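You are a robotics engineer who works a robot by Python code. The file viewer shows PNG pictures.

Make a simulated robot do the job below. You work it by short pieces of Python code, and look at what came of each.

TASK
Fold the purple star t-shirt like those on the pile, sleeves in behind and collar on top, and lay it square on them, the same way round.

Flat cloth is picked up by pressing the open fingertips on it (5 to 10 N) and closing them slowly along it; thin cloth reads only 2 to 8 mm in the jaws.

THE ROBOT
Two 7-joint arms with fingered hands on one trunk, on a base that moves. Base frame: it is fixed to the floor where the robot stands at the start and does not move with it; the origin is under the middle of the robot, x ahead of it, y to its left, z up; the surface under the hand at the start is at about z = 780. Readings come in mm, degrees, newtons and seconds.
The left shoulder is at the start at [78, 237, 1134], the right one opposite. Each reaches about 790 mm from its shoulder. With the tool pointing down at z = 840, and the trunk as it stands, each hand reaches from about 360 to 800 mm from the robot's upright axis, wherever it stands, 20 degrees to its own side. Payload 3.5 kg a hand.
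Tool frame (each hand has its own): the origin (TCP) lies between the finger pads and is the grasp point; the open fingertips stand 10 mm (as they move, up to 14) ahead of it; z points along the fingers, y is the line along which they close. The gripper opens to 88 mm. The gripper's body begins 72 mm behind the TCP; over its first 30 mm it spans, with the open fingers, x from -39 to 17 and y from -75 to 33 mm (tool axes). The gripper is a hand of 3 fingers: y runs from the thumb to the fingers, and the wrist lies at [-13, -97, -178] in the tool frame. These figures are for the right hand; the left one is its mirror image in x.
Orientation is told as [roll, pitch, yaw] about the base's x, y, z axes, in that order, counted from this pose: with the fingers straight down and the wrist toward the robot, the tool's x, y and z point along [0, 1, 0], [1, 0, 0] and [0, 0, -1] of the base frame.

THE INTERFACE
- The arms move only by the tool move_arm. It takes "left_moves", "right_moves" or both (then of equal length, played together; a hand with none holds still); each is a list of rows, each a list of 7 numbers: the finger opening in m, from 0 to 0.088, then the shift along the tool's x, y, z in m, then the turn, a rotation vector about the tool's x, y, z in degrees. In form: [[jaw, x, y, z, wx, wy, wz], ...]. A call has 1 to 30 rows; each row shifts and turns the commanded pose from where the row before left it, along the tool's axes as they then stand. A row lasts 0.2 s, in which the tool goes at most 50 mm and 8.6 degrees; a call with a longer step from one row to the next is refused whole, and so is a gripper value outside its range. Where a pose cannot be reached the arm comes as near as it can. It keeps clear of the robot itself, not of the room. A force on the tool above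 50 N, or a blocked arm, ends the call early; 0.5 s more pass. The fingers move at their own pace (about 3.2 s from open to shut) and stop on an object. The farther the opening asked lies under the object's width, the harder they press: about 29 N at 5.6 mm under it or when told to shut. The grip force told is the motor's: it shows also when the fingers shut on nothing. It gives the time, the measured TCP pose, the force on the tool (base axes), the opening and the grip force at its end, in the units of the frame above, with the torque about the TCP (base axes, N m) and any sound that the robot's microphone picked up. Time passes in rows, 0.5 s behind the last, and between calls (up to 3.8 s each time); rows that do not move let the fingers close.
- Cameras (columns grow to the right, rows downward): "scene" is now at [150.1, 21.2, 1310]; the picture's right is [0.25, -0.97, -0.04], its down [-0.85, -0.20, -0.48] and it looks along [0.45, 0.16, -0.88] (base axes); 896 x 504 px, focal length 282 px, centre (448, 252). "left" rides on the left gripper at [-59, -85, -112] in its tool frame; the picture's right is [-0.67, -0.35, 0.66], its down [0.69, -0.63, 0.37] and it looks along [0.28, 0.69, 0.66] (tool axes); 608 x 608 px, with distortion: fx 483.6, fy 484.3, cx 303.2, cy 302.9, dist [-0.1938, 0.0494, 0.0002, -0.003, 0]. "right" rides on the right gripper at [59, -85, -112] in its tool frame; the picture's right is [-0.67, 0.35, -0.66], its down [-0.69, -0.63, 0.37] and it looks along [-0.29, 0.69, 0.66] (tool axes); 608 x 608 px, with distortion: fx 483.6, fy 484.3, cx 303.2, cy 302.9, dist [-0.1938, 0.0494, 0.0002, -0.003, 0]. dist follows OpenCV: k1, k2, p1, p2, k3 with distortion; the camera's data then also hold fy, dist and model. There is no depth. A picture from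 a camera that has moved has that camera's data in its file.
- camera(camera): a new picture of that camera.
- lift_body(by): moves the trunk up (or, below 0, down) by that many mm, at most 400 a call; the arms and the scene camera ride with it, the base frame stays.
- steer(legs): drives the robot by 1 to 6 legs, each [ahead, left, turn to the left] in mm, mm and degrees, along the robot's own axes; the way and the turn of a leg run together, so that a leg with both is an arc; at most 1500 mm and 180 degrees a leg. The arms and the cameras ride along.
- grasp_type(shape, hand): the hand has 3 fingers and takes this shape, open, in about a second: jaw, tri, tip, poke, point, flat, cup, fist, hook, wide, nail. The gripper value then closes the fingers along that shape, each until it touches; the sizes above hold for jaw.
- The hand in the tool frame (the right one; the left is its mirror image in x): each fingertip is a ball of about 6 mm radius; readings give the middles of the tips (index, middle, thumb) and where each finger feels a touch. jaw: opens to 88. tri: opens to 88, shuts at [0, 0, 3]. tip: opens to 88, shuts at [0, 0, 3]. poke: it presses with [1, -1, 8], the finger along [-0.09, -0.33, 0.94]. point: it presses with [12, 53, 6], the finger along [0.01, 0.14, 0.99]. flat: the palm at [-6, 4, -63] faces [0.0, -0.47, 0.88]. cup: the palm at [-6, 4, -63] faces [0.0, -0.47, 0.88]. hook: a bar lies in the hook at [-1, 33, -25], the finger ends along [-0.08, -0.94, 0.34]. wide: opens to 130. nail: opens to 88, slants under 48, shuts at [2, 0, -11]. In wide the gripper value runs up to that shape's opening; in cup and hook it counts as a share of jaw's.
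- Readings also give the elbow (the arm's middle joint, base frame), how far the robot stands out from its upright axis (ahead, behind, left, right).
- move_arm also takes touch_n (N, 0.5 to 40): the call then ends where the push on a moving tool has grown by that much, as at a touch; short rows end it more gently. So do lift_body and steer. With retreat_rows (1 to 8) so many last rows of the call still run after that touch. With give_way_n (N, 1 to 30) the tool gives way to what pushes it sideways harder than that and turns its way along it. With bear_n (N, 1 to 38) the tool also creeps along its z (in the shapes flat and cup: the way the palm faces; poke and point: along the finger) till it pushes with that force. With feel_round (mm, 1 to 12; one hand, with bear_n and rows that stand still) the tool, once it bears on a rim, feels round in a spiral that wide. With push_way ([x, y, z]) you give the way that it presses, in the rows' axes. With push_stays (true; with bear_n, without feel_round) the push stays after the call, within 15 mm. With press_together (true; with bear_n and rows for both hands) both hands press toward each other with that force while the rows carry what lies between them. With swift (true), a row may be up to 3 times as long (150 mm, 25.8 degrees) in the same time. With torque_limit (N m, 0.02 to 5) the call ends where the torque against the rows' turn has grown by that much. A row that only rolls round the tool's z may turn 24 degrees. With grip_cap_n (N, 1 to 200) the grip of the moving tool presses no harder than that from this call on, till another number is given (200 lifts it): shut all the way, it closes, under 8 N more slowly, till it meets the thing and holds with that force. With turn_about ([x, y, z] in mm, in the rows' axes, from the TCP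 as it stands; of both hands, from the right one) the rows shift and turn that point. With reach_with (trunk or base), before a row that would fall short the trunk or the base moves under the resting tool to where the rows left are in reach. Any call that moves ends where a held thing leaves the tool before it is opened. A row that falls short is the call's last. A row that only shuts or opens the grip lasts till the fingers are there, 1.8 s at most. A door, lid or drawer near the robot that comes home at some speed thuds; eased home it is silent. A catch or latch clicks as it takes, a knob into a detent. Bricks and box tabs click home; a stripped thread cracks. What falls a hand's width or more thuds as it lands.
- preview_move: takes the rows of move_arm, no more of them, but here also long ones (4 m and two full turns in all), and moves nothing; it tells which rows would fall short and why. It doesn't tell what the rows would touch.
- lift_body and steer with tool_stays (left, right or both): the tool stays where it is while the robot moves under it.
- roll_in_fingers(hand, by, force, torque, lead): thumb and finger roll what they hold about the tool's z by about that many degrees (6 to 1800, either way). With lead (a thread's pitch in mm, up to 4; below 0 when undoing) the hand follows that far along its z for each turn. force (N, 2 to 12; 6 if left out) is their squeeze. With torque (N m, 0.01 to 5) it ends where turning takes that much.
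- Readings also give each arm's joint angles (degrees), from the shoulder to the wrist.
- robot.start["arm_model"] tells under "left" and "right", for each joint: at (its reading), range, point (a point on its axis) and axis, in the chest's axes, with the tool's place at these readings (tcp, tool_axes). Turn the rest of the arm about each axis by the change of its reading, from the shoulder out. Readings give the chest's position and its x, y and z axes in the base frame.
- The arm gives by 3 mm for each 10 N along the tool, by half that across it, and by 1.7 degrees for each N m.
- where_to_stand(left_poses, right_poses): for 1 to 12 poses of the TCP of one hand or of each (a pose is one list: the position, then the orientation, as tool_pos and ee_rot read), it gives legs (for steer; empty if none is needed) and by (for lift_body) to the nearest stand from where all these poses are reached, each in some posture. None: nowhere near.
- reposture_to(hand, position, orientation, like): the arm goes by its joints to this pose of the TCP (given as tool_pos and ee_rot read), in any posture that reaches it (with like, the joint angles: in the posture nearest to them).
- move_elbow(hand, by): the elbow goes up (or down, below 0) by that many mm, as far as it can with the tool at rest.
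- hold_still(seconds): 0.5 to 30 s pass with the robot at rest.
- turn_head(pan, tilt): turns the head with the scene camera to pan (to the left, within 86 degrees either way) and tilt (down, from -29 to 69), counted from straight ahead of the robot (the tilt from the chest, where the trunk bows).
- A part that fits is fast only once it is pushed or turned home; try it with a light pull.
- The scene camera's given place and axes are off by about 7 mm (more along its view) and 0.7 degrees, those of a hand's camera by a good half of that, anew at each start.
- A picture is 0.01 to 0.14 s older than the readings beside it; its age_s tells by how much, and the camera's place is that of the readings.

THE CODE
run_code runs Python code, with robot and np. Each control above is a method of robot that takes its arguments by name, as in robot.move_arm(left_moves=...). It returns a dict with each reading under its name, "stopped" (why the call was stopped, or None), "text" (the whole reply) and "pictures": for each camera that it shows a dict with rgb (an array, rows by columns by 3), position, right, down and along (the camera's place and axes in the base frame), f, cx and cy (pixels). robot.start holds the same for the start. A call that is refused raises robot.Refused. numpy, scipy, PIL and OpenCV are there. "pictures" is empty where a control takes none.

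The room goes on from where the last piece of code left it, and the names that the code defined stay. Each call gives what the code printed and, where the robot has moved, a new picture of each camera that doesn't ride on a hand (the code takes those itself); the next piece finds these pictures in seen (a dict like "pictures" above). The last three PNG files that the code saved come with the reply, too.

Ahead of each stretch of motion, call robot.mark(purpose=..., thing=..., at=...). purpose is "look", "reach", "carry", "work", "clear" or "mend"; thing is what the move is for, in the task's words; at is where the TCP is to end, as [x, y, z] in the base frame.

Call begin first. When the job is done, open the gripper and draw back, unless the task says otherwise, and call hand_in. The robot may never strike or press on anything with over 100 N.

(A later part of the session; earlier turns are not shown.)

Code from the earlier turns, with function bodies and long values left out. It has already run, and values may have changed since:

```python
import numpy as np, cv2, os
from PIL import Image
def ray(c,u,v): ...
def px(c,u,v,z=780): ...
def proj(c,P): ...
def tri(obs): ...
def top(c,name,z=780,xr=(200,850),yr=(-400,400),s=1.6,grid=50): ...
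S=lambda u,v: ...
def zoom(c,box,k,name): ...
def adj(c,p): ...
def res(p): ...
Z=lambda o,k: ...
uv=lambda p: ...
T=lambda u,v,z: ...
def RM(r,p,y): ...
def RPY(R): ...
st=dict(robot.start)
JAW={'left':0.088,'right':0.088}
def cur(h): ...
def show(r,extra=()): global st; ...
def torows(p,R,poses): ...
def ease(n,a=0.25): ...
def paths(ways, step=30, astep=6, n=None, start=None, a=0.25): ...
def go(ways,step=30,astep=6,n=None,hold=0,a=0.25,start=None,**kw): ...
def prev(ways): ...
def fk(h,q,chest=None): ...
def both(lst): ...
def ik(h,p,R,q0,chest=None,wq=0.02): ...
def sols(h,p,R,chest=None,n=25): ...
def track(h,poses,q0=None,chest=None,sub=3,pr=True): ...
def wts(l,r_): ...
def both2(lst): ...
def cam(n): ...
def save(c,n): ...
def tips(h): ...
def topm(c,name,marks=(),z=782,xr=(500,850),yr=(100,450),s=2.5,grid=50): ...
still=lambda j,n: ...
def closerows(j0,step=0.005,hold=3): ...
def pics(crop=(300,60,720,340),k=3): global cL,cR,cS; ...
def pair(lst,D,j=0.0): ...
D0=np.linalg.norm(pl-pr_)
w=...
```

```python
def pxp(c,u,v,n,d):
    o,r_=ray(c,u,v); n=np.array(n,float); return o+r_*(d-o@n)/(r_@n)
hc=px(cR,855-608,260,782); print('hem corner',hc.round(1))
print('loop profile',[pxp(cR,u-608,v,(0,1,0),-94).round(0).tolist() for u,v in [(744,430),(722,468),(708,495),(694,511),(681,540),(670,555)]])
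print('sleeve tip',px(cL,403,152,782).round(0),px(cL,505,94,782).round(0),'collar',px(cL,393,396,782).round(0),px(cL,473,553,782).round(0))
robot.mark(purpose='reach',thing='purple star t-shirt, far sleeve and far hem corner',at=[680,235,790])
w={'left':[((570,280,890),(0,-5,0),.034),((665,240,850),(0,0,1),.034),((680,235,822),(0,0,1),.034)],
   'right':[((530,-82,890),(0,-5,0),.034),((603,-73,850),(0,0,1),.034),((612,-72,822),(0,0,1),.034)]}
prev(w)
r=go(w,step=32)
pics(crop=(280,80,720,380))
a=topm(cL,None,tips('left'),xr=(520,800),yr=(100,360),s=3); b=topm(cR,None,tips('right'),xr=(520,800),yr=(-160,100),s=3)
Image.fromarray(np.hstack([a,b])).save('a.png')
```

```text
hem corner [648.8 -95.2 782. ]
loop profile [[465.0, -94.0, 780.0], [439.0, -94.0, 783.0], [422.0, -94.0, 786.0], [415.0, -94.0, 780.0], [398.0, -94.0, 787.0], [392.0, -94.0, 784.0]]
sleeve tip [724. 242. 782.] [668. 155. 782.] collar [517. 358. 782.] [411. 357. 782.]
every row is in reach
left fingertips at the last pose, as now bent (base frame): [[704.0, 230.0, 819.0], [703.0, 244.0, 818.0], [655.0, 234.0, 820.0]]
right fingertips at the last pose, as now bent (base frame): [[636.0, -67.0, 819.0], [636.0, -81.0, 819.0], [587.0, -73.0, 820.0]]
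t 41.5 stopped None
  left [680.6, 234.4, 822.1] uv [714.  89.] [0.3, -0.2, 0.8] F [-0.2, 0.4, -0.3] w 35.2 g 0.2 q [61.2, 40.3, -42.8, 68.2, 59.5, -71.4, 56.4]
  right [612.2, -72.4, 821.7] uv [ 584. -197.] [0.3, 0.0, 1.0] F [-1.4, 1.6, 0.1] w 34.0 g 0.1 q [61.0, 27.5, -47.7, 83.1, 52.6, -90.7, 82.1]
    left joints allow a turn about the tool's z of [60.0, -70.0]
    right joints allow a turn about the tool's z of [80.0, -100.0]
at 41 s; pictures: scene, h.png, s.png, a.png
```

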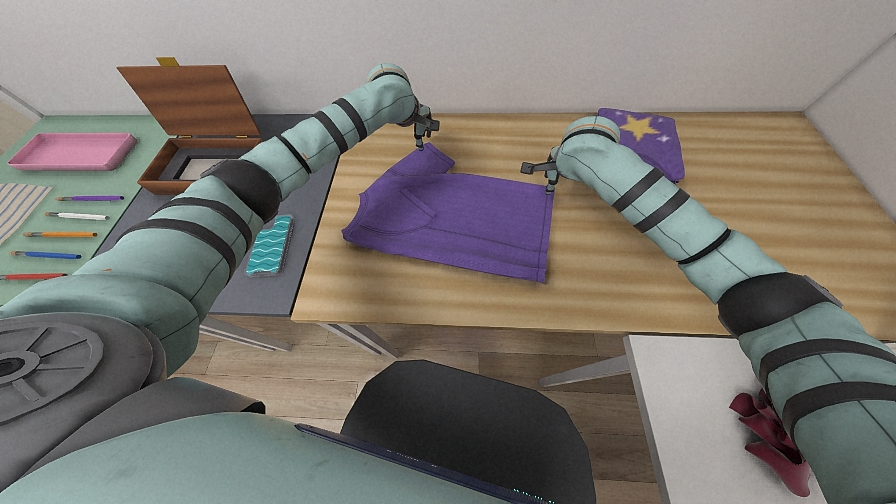

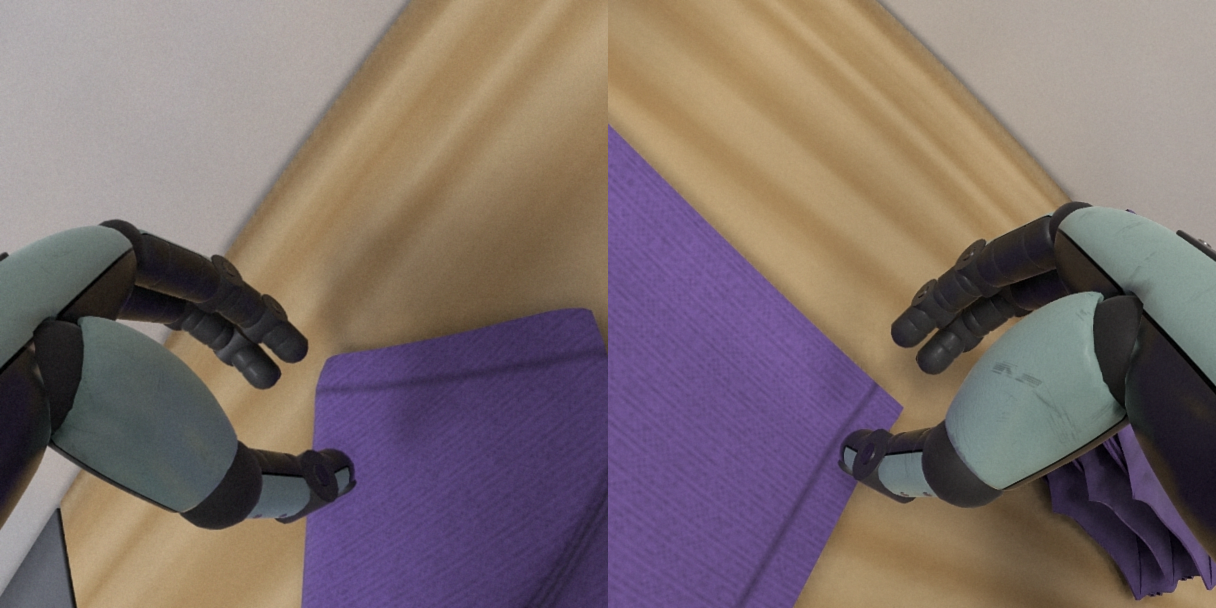

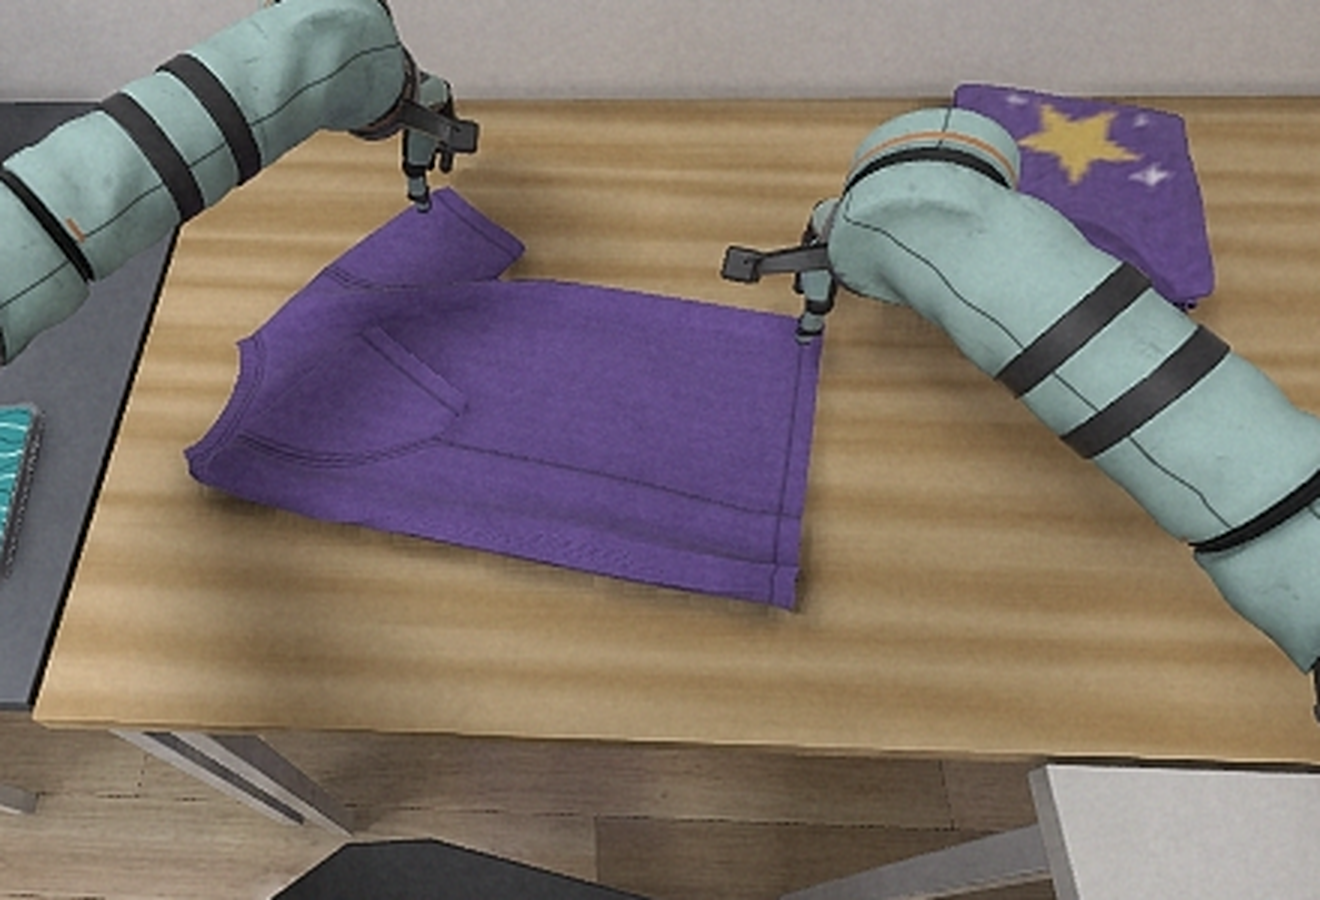

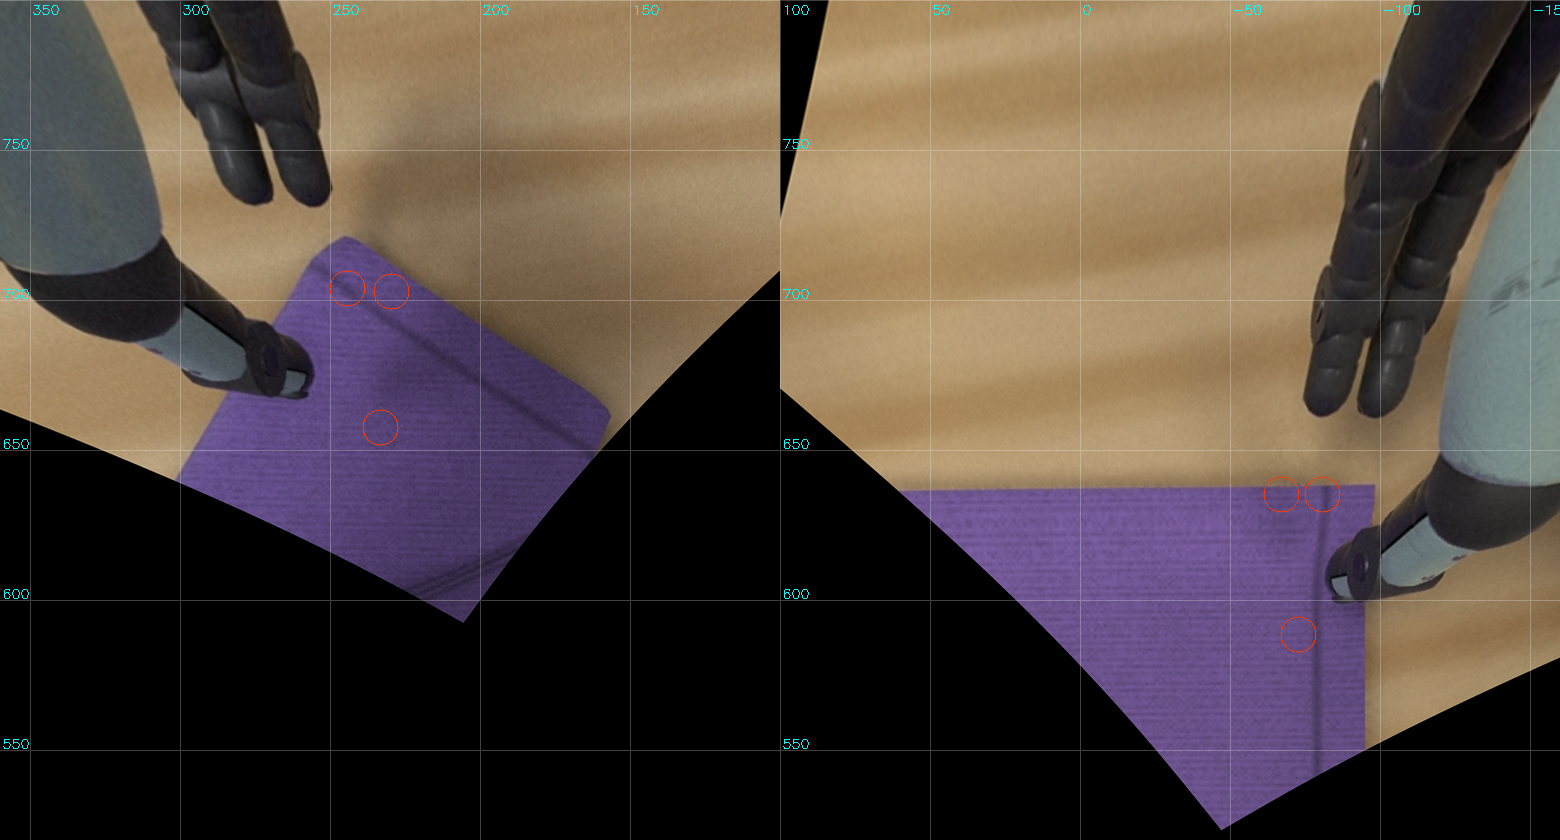

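```python
def pinch(tg,j,f=7,step=10):
    r=go({h:[(p,e,j)] for h,(p,e) in tg.items()},step=step)
    rows=still(j,5)+closerows(j,0.005,3)
    r=show(robot.move_arm(**{h+'_moves':rows for h in tg},bear_n=f))
    for h in tg: JAW[h]=0
    return r
r=pinch({'left':((679,236,794),(0,0,1)),'right':((610,-73,794),(0,0,1))},0.034)
pics(crop=(280,80,720,380))
top(cS,'a.png',z=783,xr=(300,850),yr=(-250,450),s=1.8)
```

```text
t 42.9 stopped None
  left [678.7, 236.1, 793.6] uv [713.  91.] [-0.2, -0.2, 0.9] F [-0.7, -0.4, -0.3] w 35.2 g 0.1 q [59.2, 38.7, -43.4, 65.3, 56.9, -66.5, 54.6]
  right [610.2, -73.2, 794.0] uv [ 582. -197.] [-0.2, 0.0, 1.0] F [-1.0, 0.7, 0.3] w 34.0 g 0.1 q [59.7, 26.9, -50.4, 80.7, 49.3, -86.1, 81.7]
    left joints allow a turn about the tool's z of [60.0, -70.0]
    right joints allow a turn about the tool's z of [80.0, -100.0]
t 47.9 stopped None
  left [678.5, 237.2, 789.9] uv [713.  92.] [-0.1, -0.4, 0.9] F [-0.6, 2.6, 8.6] w 4.2 g 29.2 q [59.2, 38.2, -43.5, 64.1, 56.2, -65.3, 53.9]
  right [610.3, -72.8, 789.1] uv [ 582. -197.] [-0.1, -0.2, 1.0] F [0.3, 1.3, 7.1] w 7.0 g 28.6 q [59.5, 26.4, -50.6, 79.4, 48.3, -84.6, 81.1]
    left_mean force [0.13, 0.21, 6.29]
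    right_mean force [-0.29, 0.33, 6.21]
    right_touch [[7.2, 9.0, 8.4], [-10.8, 6.5, 8.5], None]
    left joints allow a turn about the tool's z of [50.0, -70.0]
    right joints allow a turn about the tool's z of [80.0, -90.0]
at 48 s; pictures: scene, h.png, s.png, a.png
```

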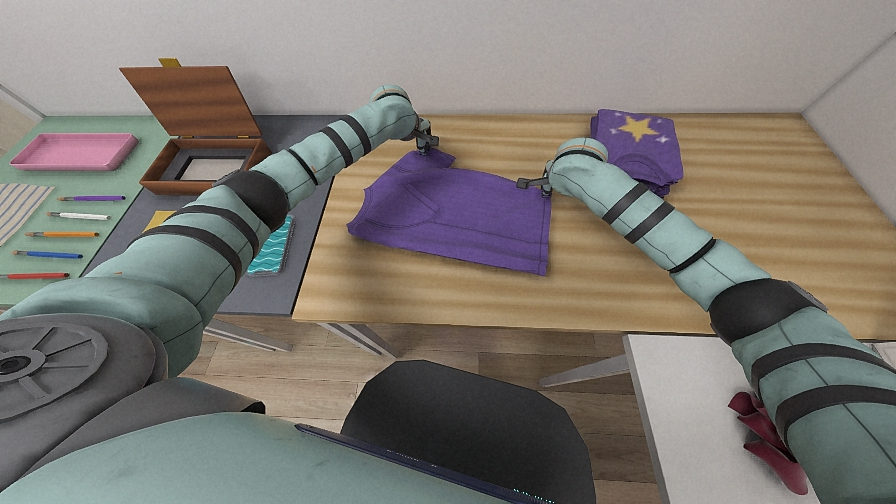

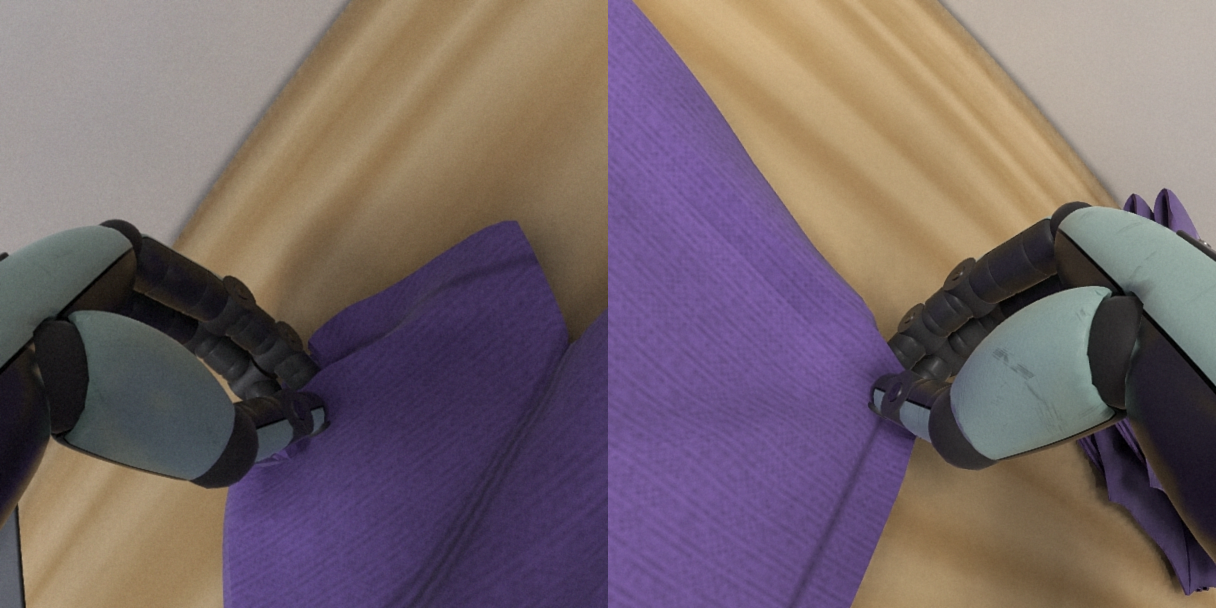

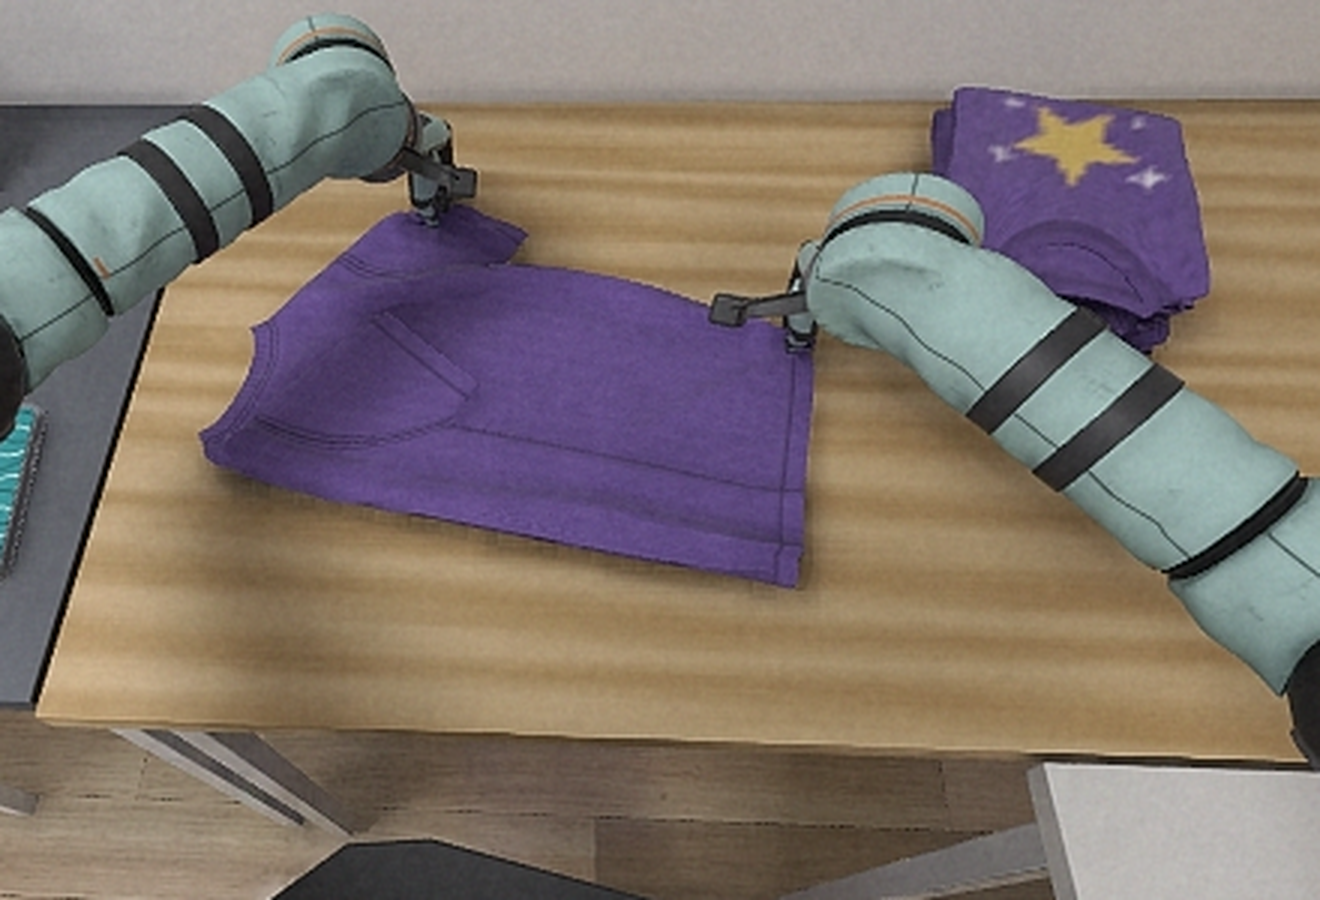

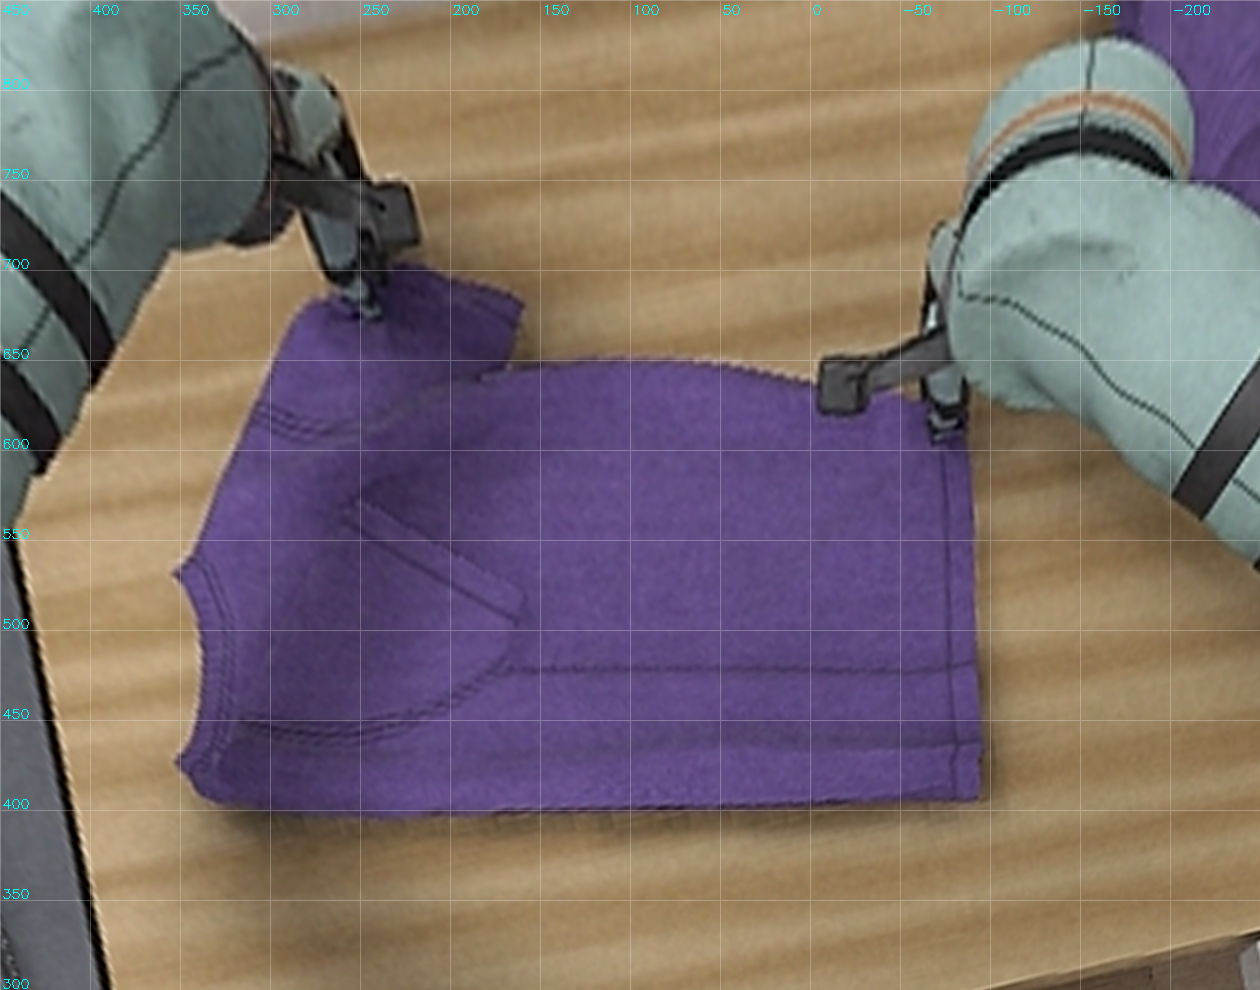

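```python
robot.mark(purpose='work',thing='purple star t-shirt: fold the second side and sleeve onto the back',at=[464,233,810])
w={'left':[((674,237,822),(0,-4,1),0),((648,237,867),(0,-11,1),0),((577,236,895),(0,-22,1),0),((502,234,868),(0,-32,1),0),((463,233,812),(0,-38,1),0)],
   'right':[((610,-73,801),(0,-4,1),0),((604,-74,813),(0,-12,1),0),((584,-75,824),(0,-24,1),0),((566,-75,820),(0,-35,1),0),((554,-75,809),(0,-42,1),0)]}
prev(w)
r=go(w,step=18)
pics(crop=(280,80,720,380))
top(cS,'a.png',z=783,xr=(300,850),yr=(-250,450),s=1.8)
```

```text
every row is in reach
left fingertips at the last pose, as now bent (base frame): [[471.0, 226.0, 812.0], [466.0, 240.0, 811.0], [460.0, 230.0, 806.0]]
right fingertips at the last pose, as now bent (base frame): [[562.0, -70.0, 811.0], [563.0, -83.0, 810.0], [551.0, -74.0, 804.0]]
t 52.7 stopped None
  left [462.3, 232.0, 809.8] uv [500. 132.] [-0.1, -37.6, 1.2] F [0.8, -0.4, 1.6] w 3.0 g 28.5 q [10.2, 52.2, -39.9, 126.9, -16.9, -66.9, 100.1]
  right [553.6, -74.8, 806.3] uv [ 526. -187.] [0.2, -41.8, 1.1] F [-0.8, 2.0, 0.4] w 6.2 g 29.2 q [40.3, 31.6, -60.9, 103.1, -14.1, -80.4, 109.9]
    left joints allow a turn about the tool's z of [130.0, -80.0]
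    right joints allow a turn about the tool's z of [70.0, -220.0]
at 53 s; pictures: scene, h.png, s.png, a.png
```

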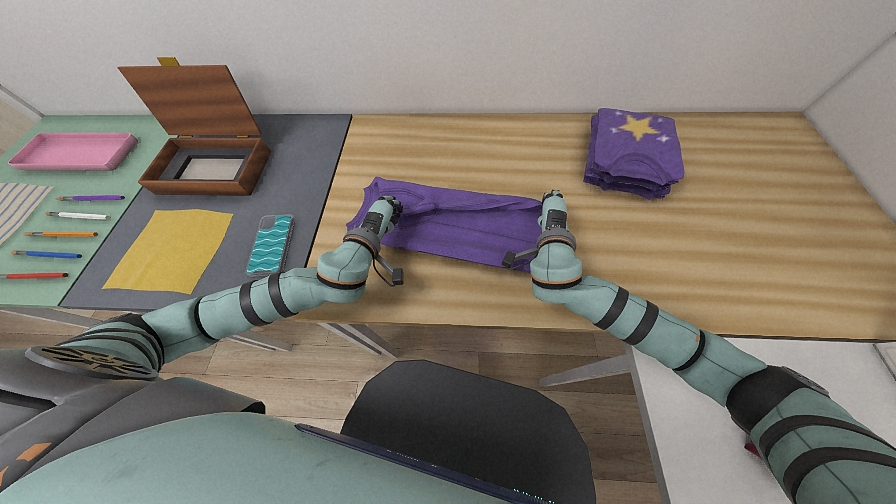

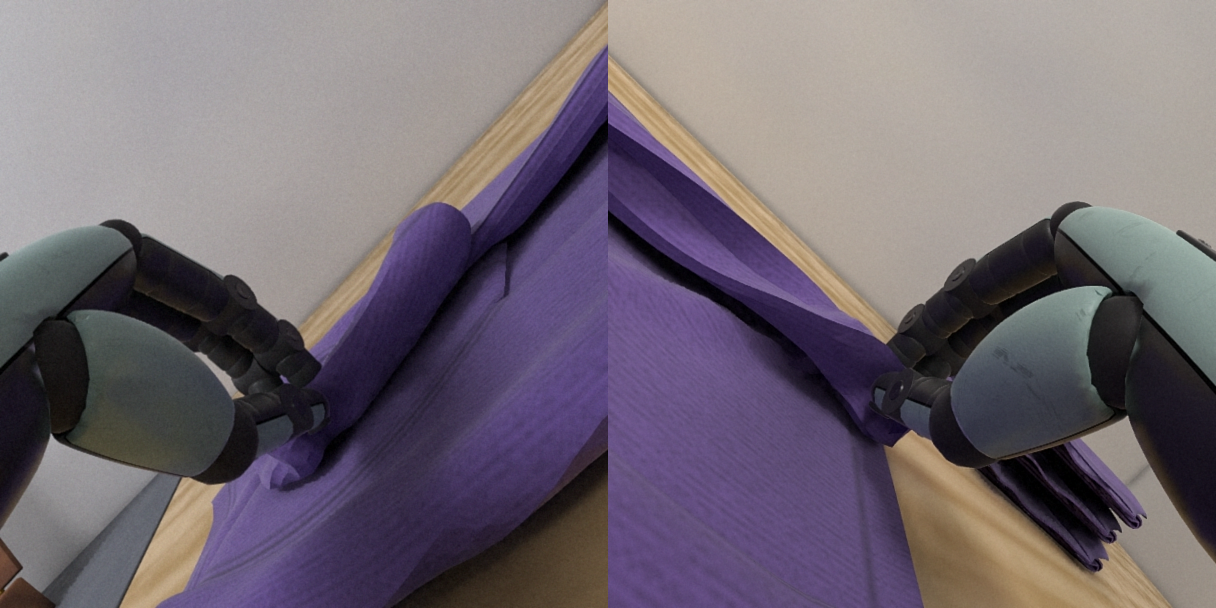

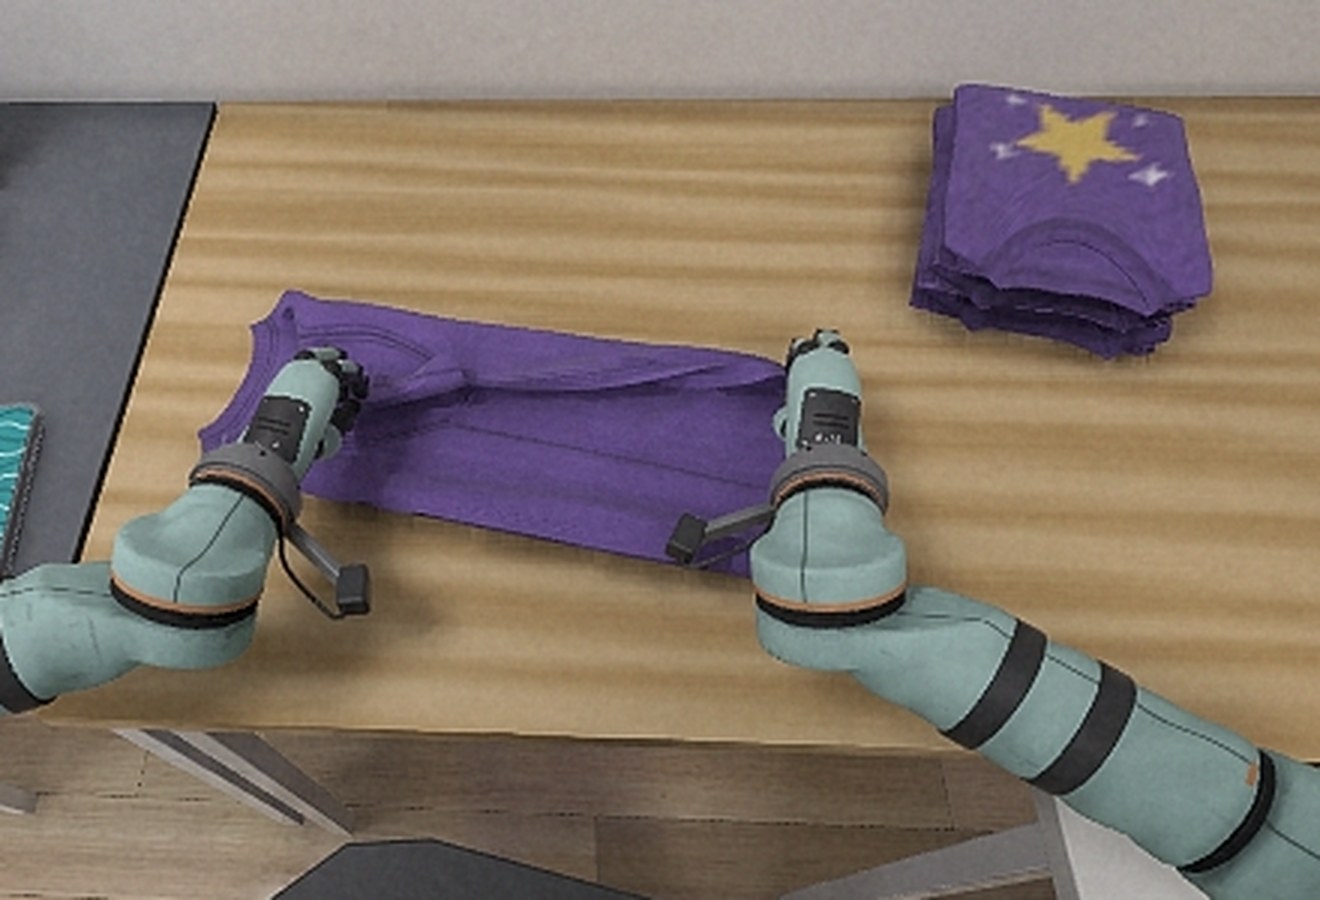

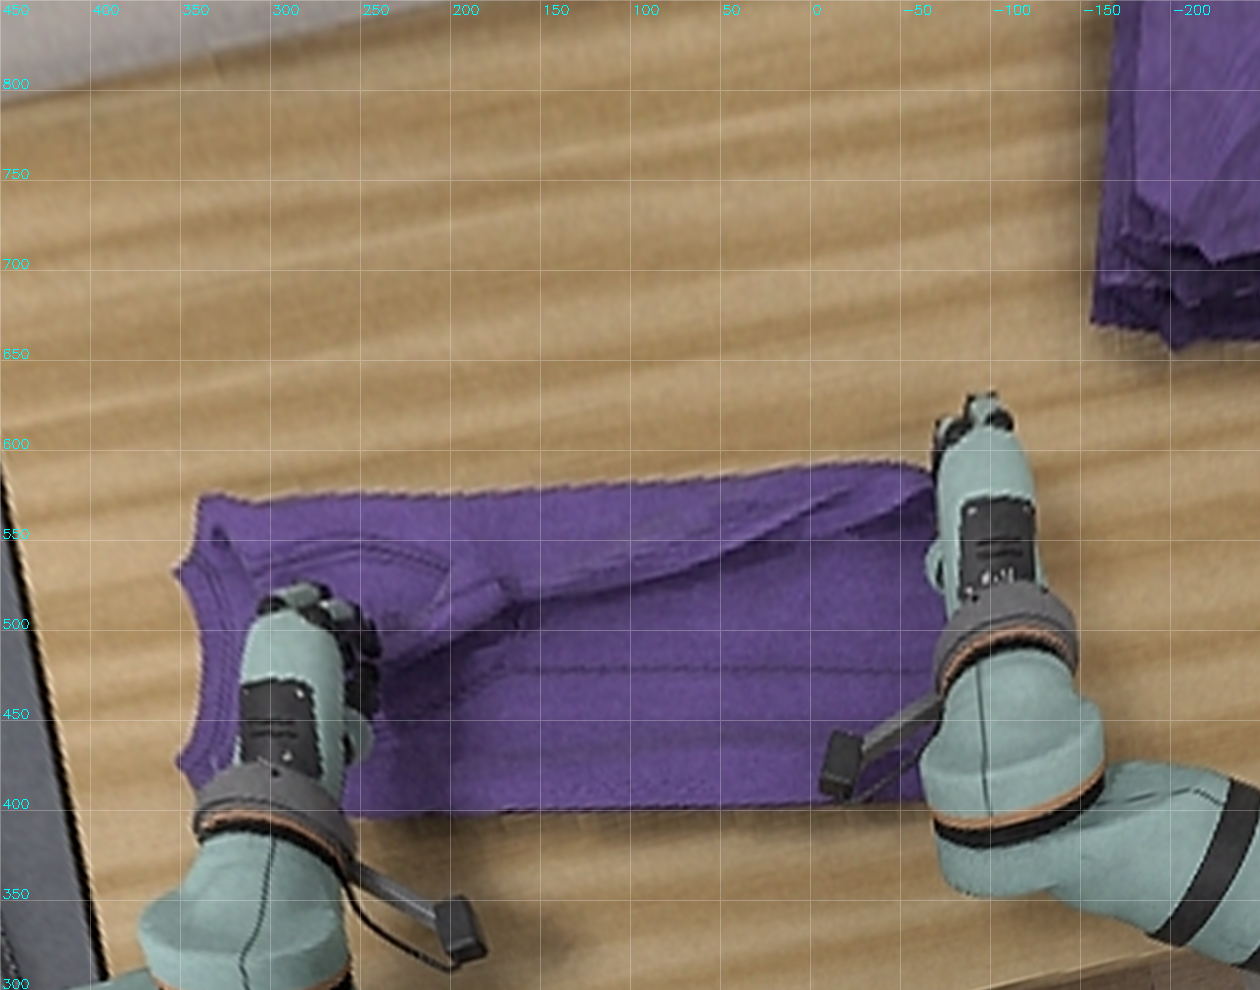

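```python
zoom(cL,(180,130,608,540),3,'l.png'); zoom(cR,(0,80,400,480),3,'r.png'); zoom(cS,(340,160,580,280),6,'s.png')
print(st['left_fingertips'],st['right_fingertips'])
```

```text
[[-5.6, 8.9, 2.4], [7.1, 5.3, 1.4], [-2.0, -3.0, 0.5]] [[4.2, 10.4, 3.2], [-8.1, 9.0, 3.6], [1.3, -2.8, -0.3]]
at 53 s; pictures: l.png, r.png, s.png
```

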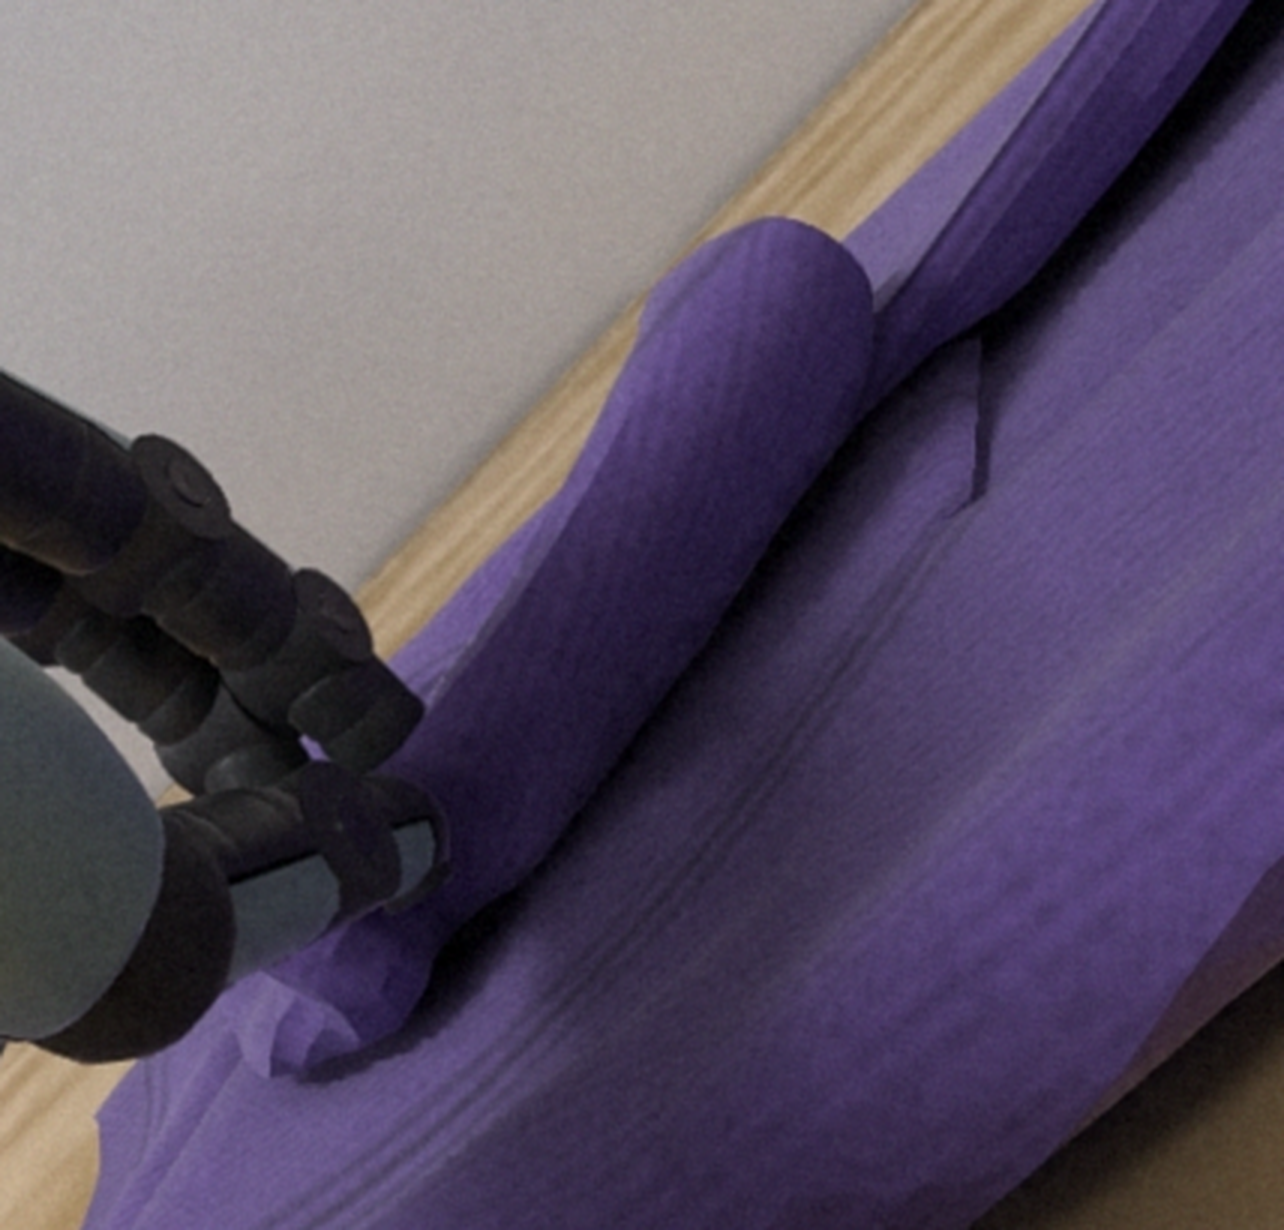

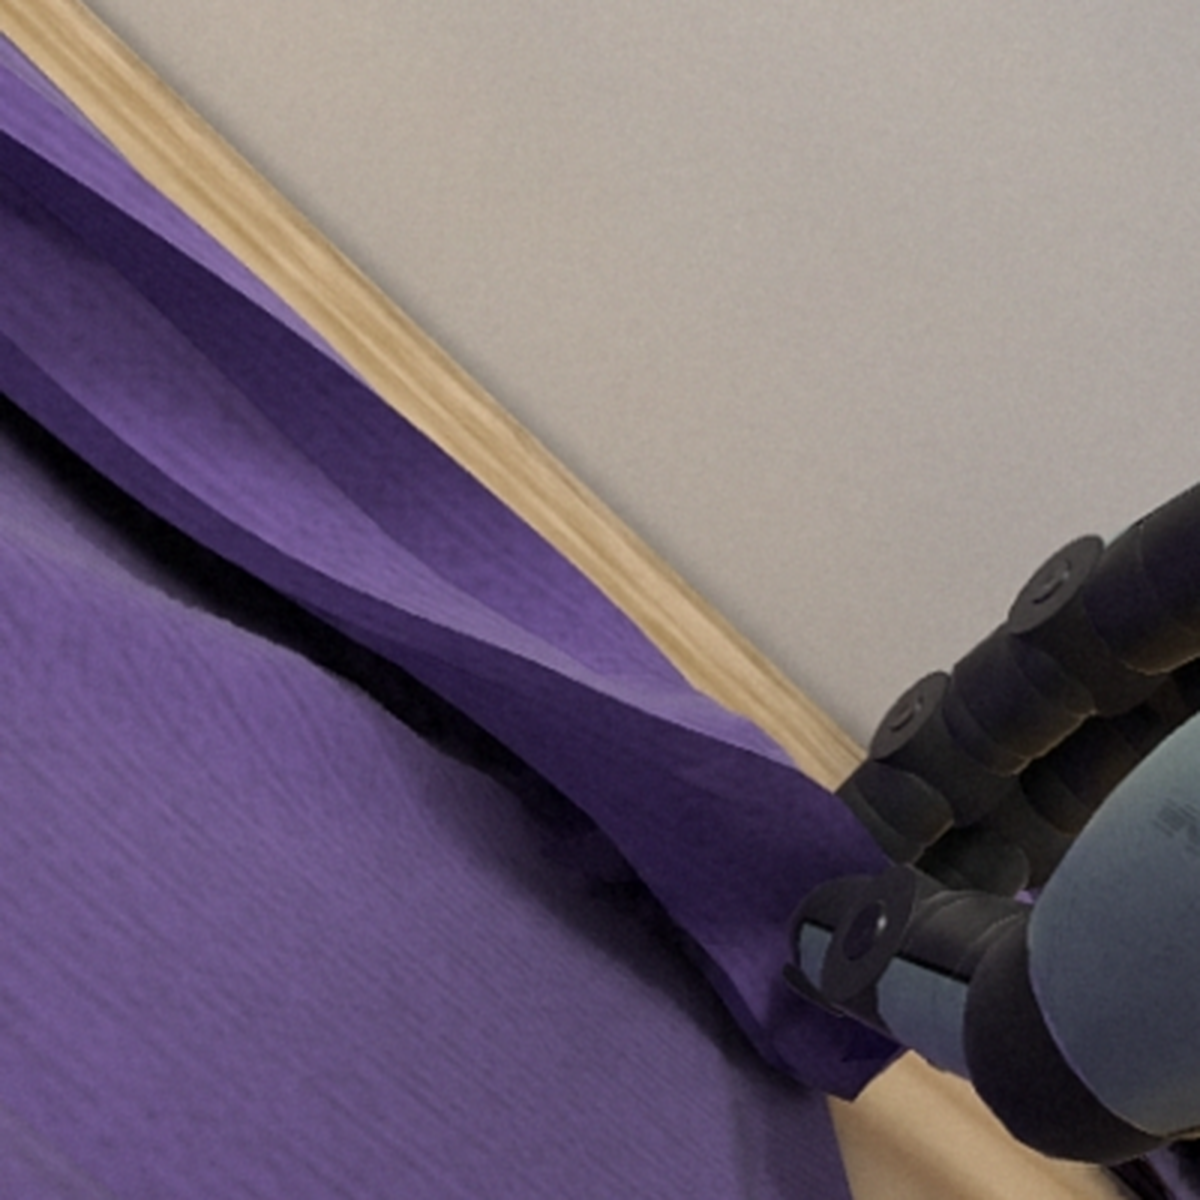

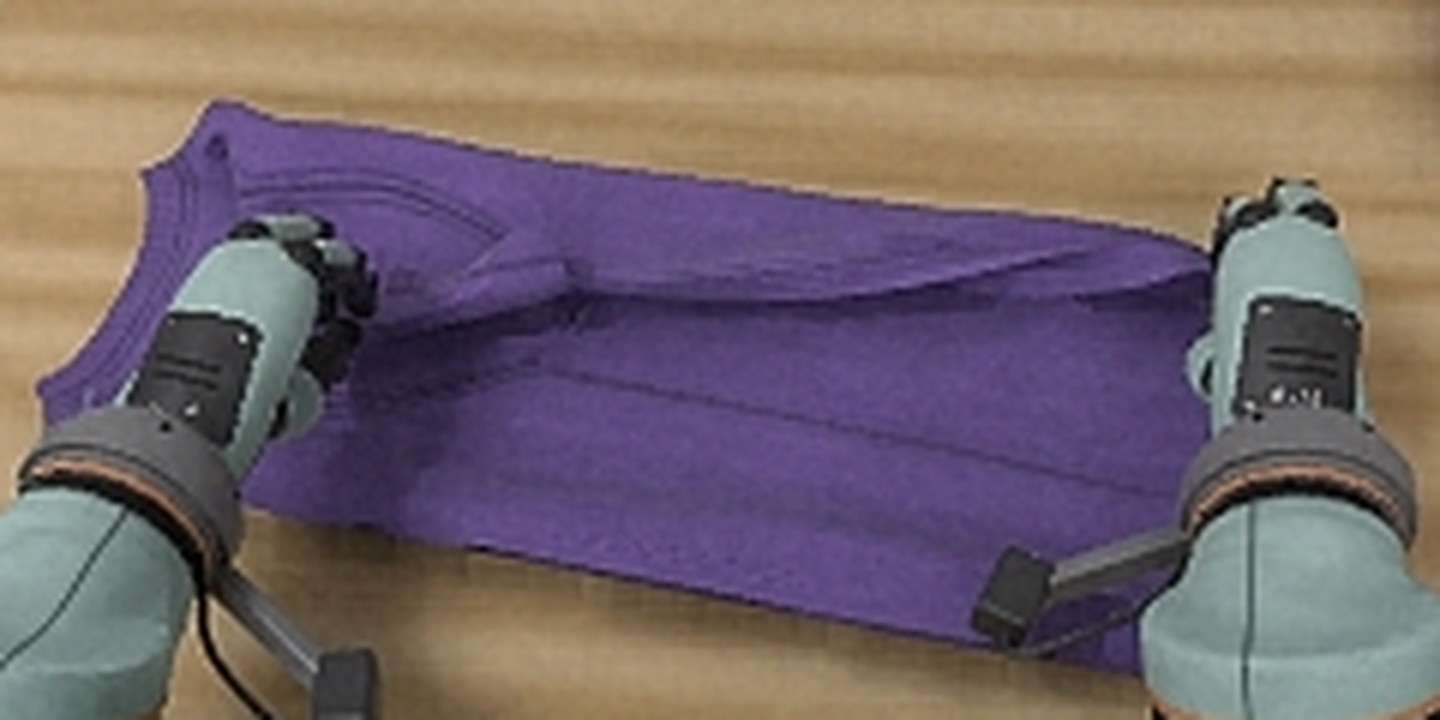

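```python
robot.mark(purpose='clear',thing='purple star t-shirt, second sleeve',at=[430,250,880])
r=go({'left':[((455,231,815),(0,-38,1),0.036)]},n=4,hold=2)
r=go({'left':[((432,232,830),(0,-36,1),0.036),((425,245,875),(0,-25,0),0.036)]},step=16)
pics(crop=(320,150,600,300),k=5)
top(cS,'a.png',z=783,xr=(330,700),yr=(-200,420),s=2.2)
```

```text
t 54.3 stopped None
  left [455.4, 230.6, 815.0] uv [493. 132.] [-0.1, -38.0, 1.1] F [0.7, 0.3, 0.6] w 37.0 g 0.0 q [9.6, 52.8, -40.3, 128.6, -17.3, -68.2, 100.9]
  right [553.7, -74.9, 806.1] uv [ 526. -187.] [0.2, -41.8, 1.1] F [-0.6, 1.9, 0.3] w 6.2 g 28.7 q [40.3, 31.6, -60.9, 103.0, -14.1, -80.4, 109.9]
    left_mean force [0.4, 0.22, 0.76]
    right_mean force [-0.69, 1.85, 0.26]
    left joints allow a turn about the tool's z of [130.0, -80.0]
t 56.1 stopped None
  left [425.5, 245.6, 874.9] uv [467. 153.] [0.1, -25.0, 0.0] F [0.0, 1.3, -0.3] w 37.0 g 0.1 q [11.7, 63.2, -29.1, 144.1, 20.4, -83.0, 93.3]
  right [553.7, -74.8, 806.0] uv [ 526. -187.] [0.2, -41.8, 1.1] F [-0.7, 1.9, 0.3] w 6.2 g 29.6 q [40.3, 31.6, -61.0, 102.9, -14.2, -80.4, 109.9]
    left joints allow a turn about the tool's z of [60.0, -80.0]
at 56 s; pictures: scene, h.png, s.png, a.png
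```

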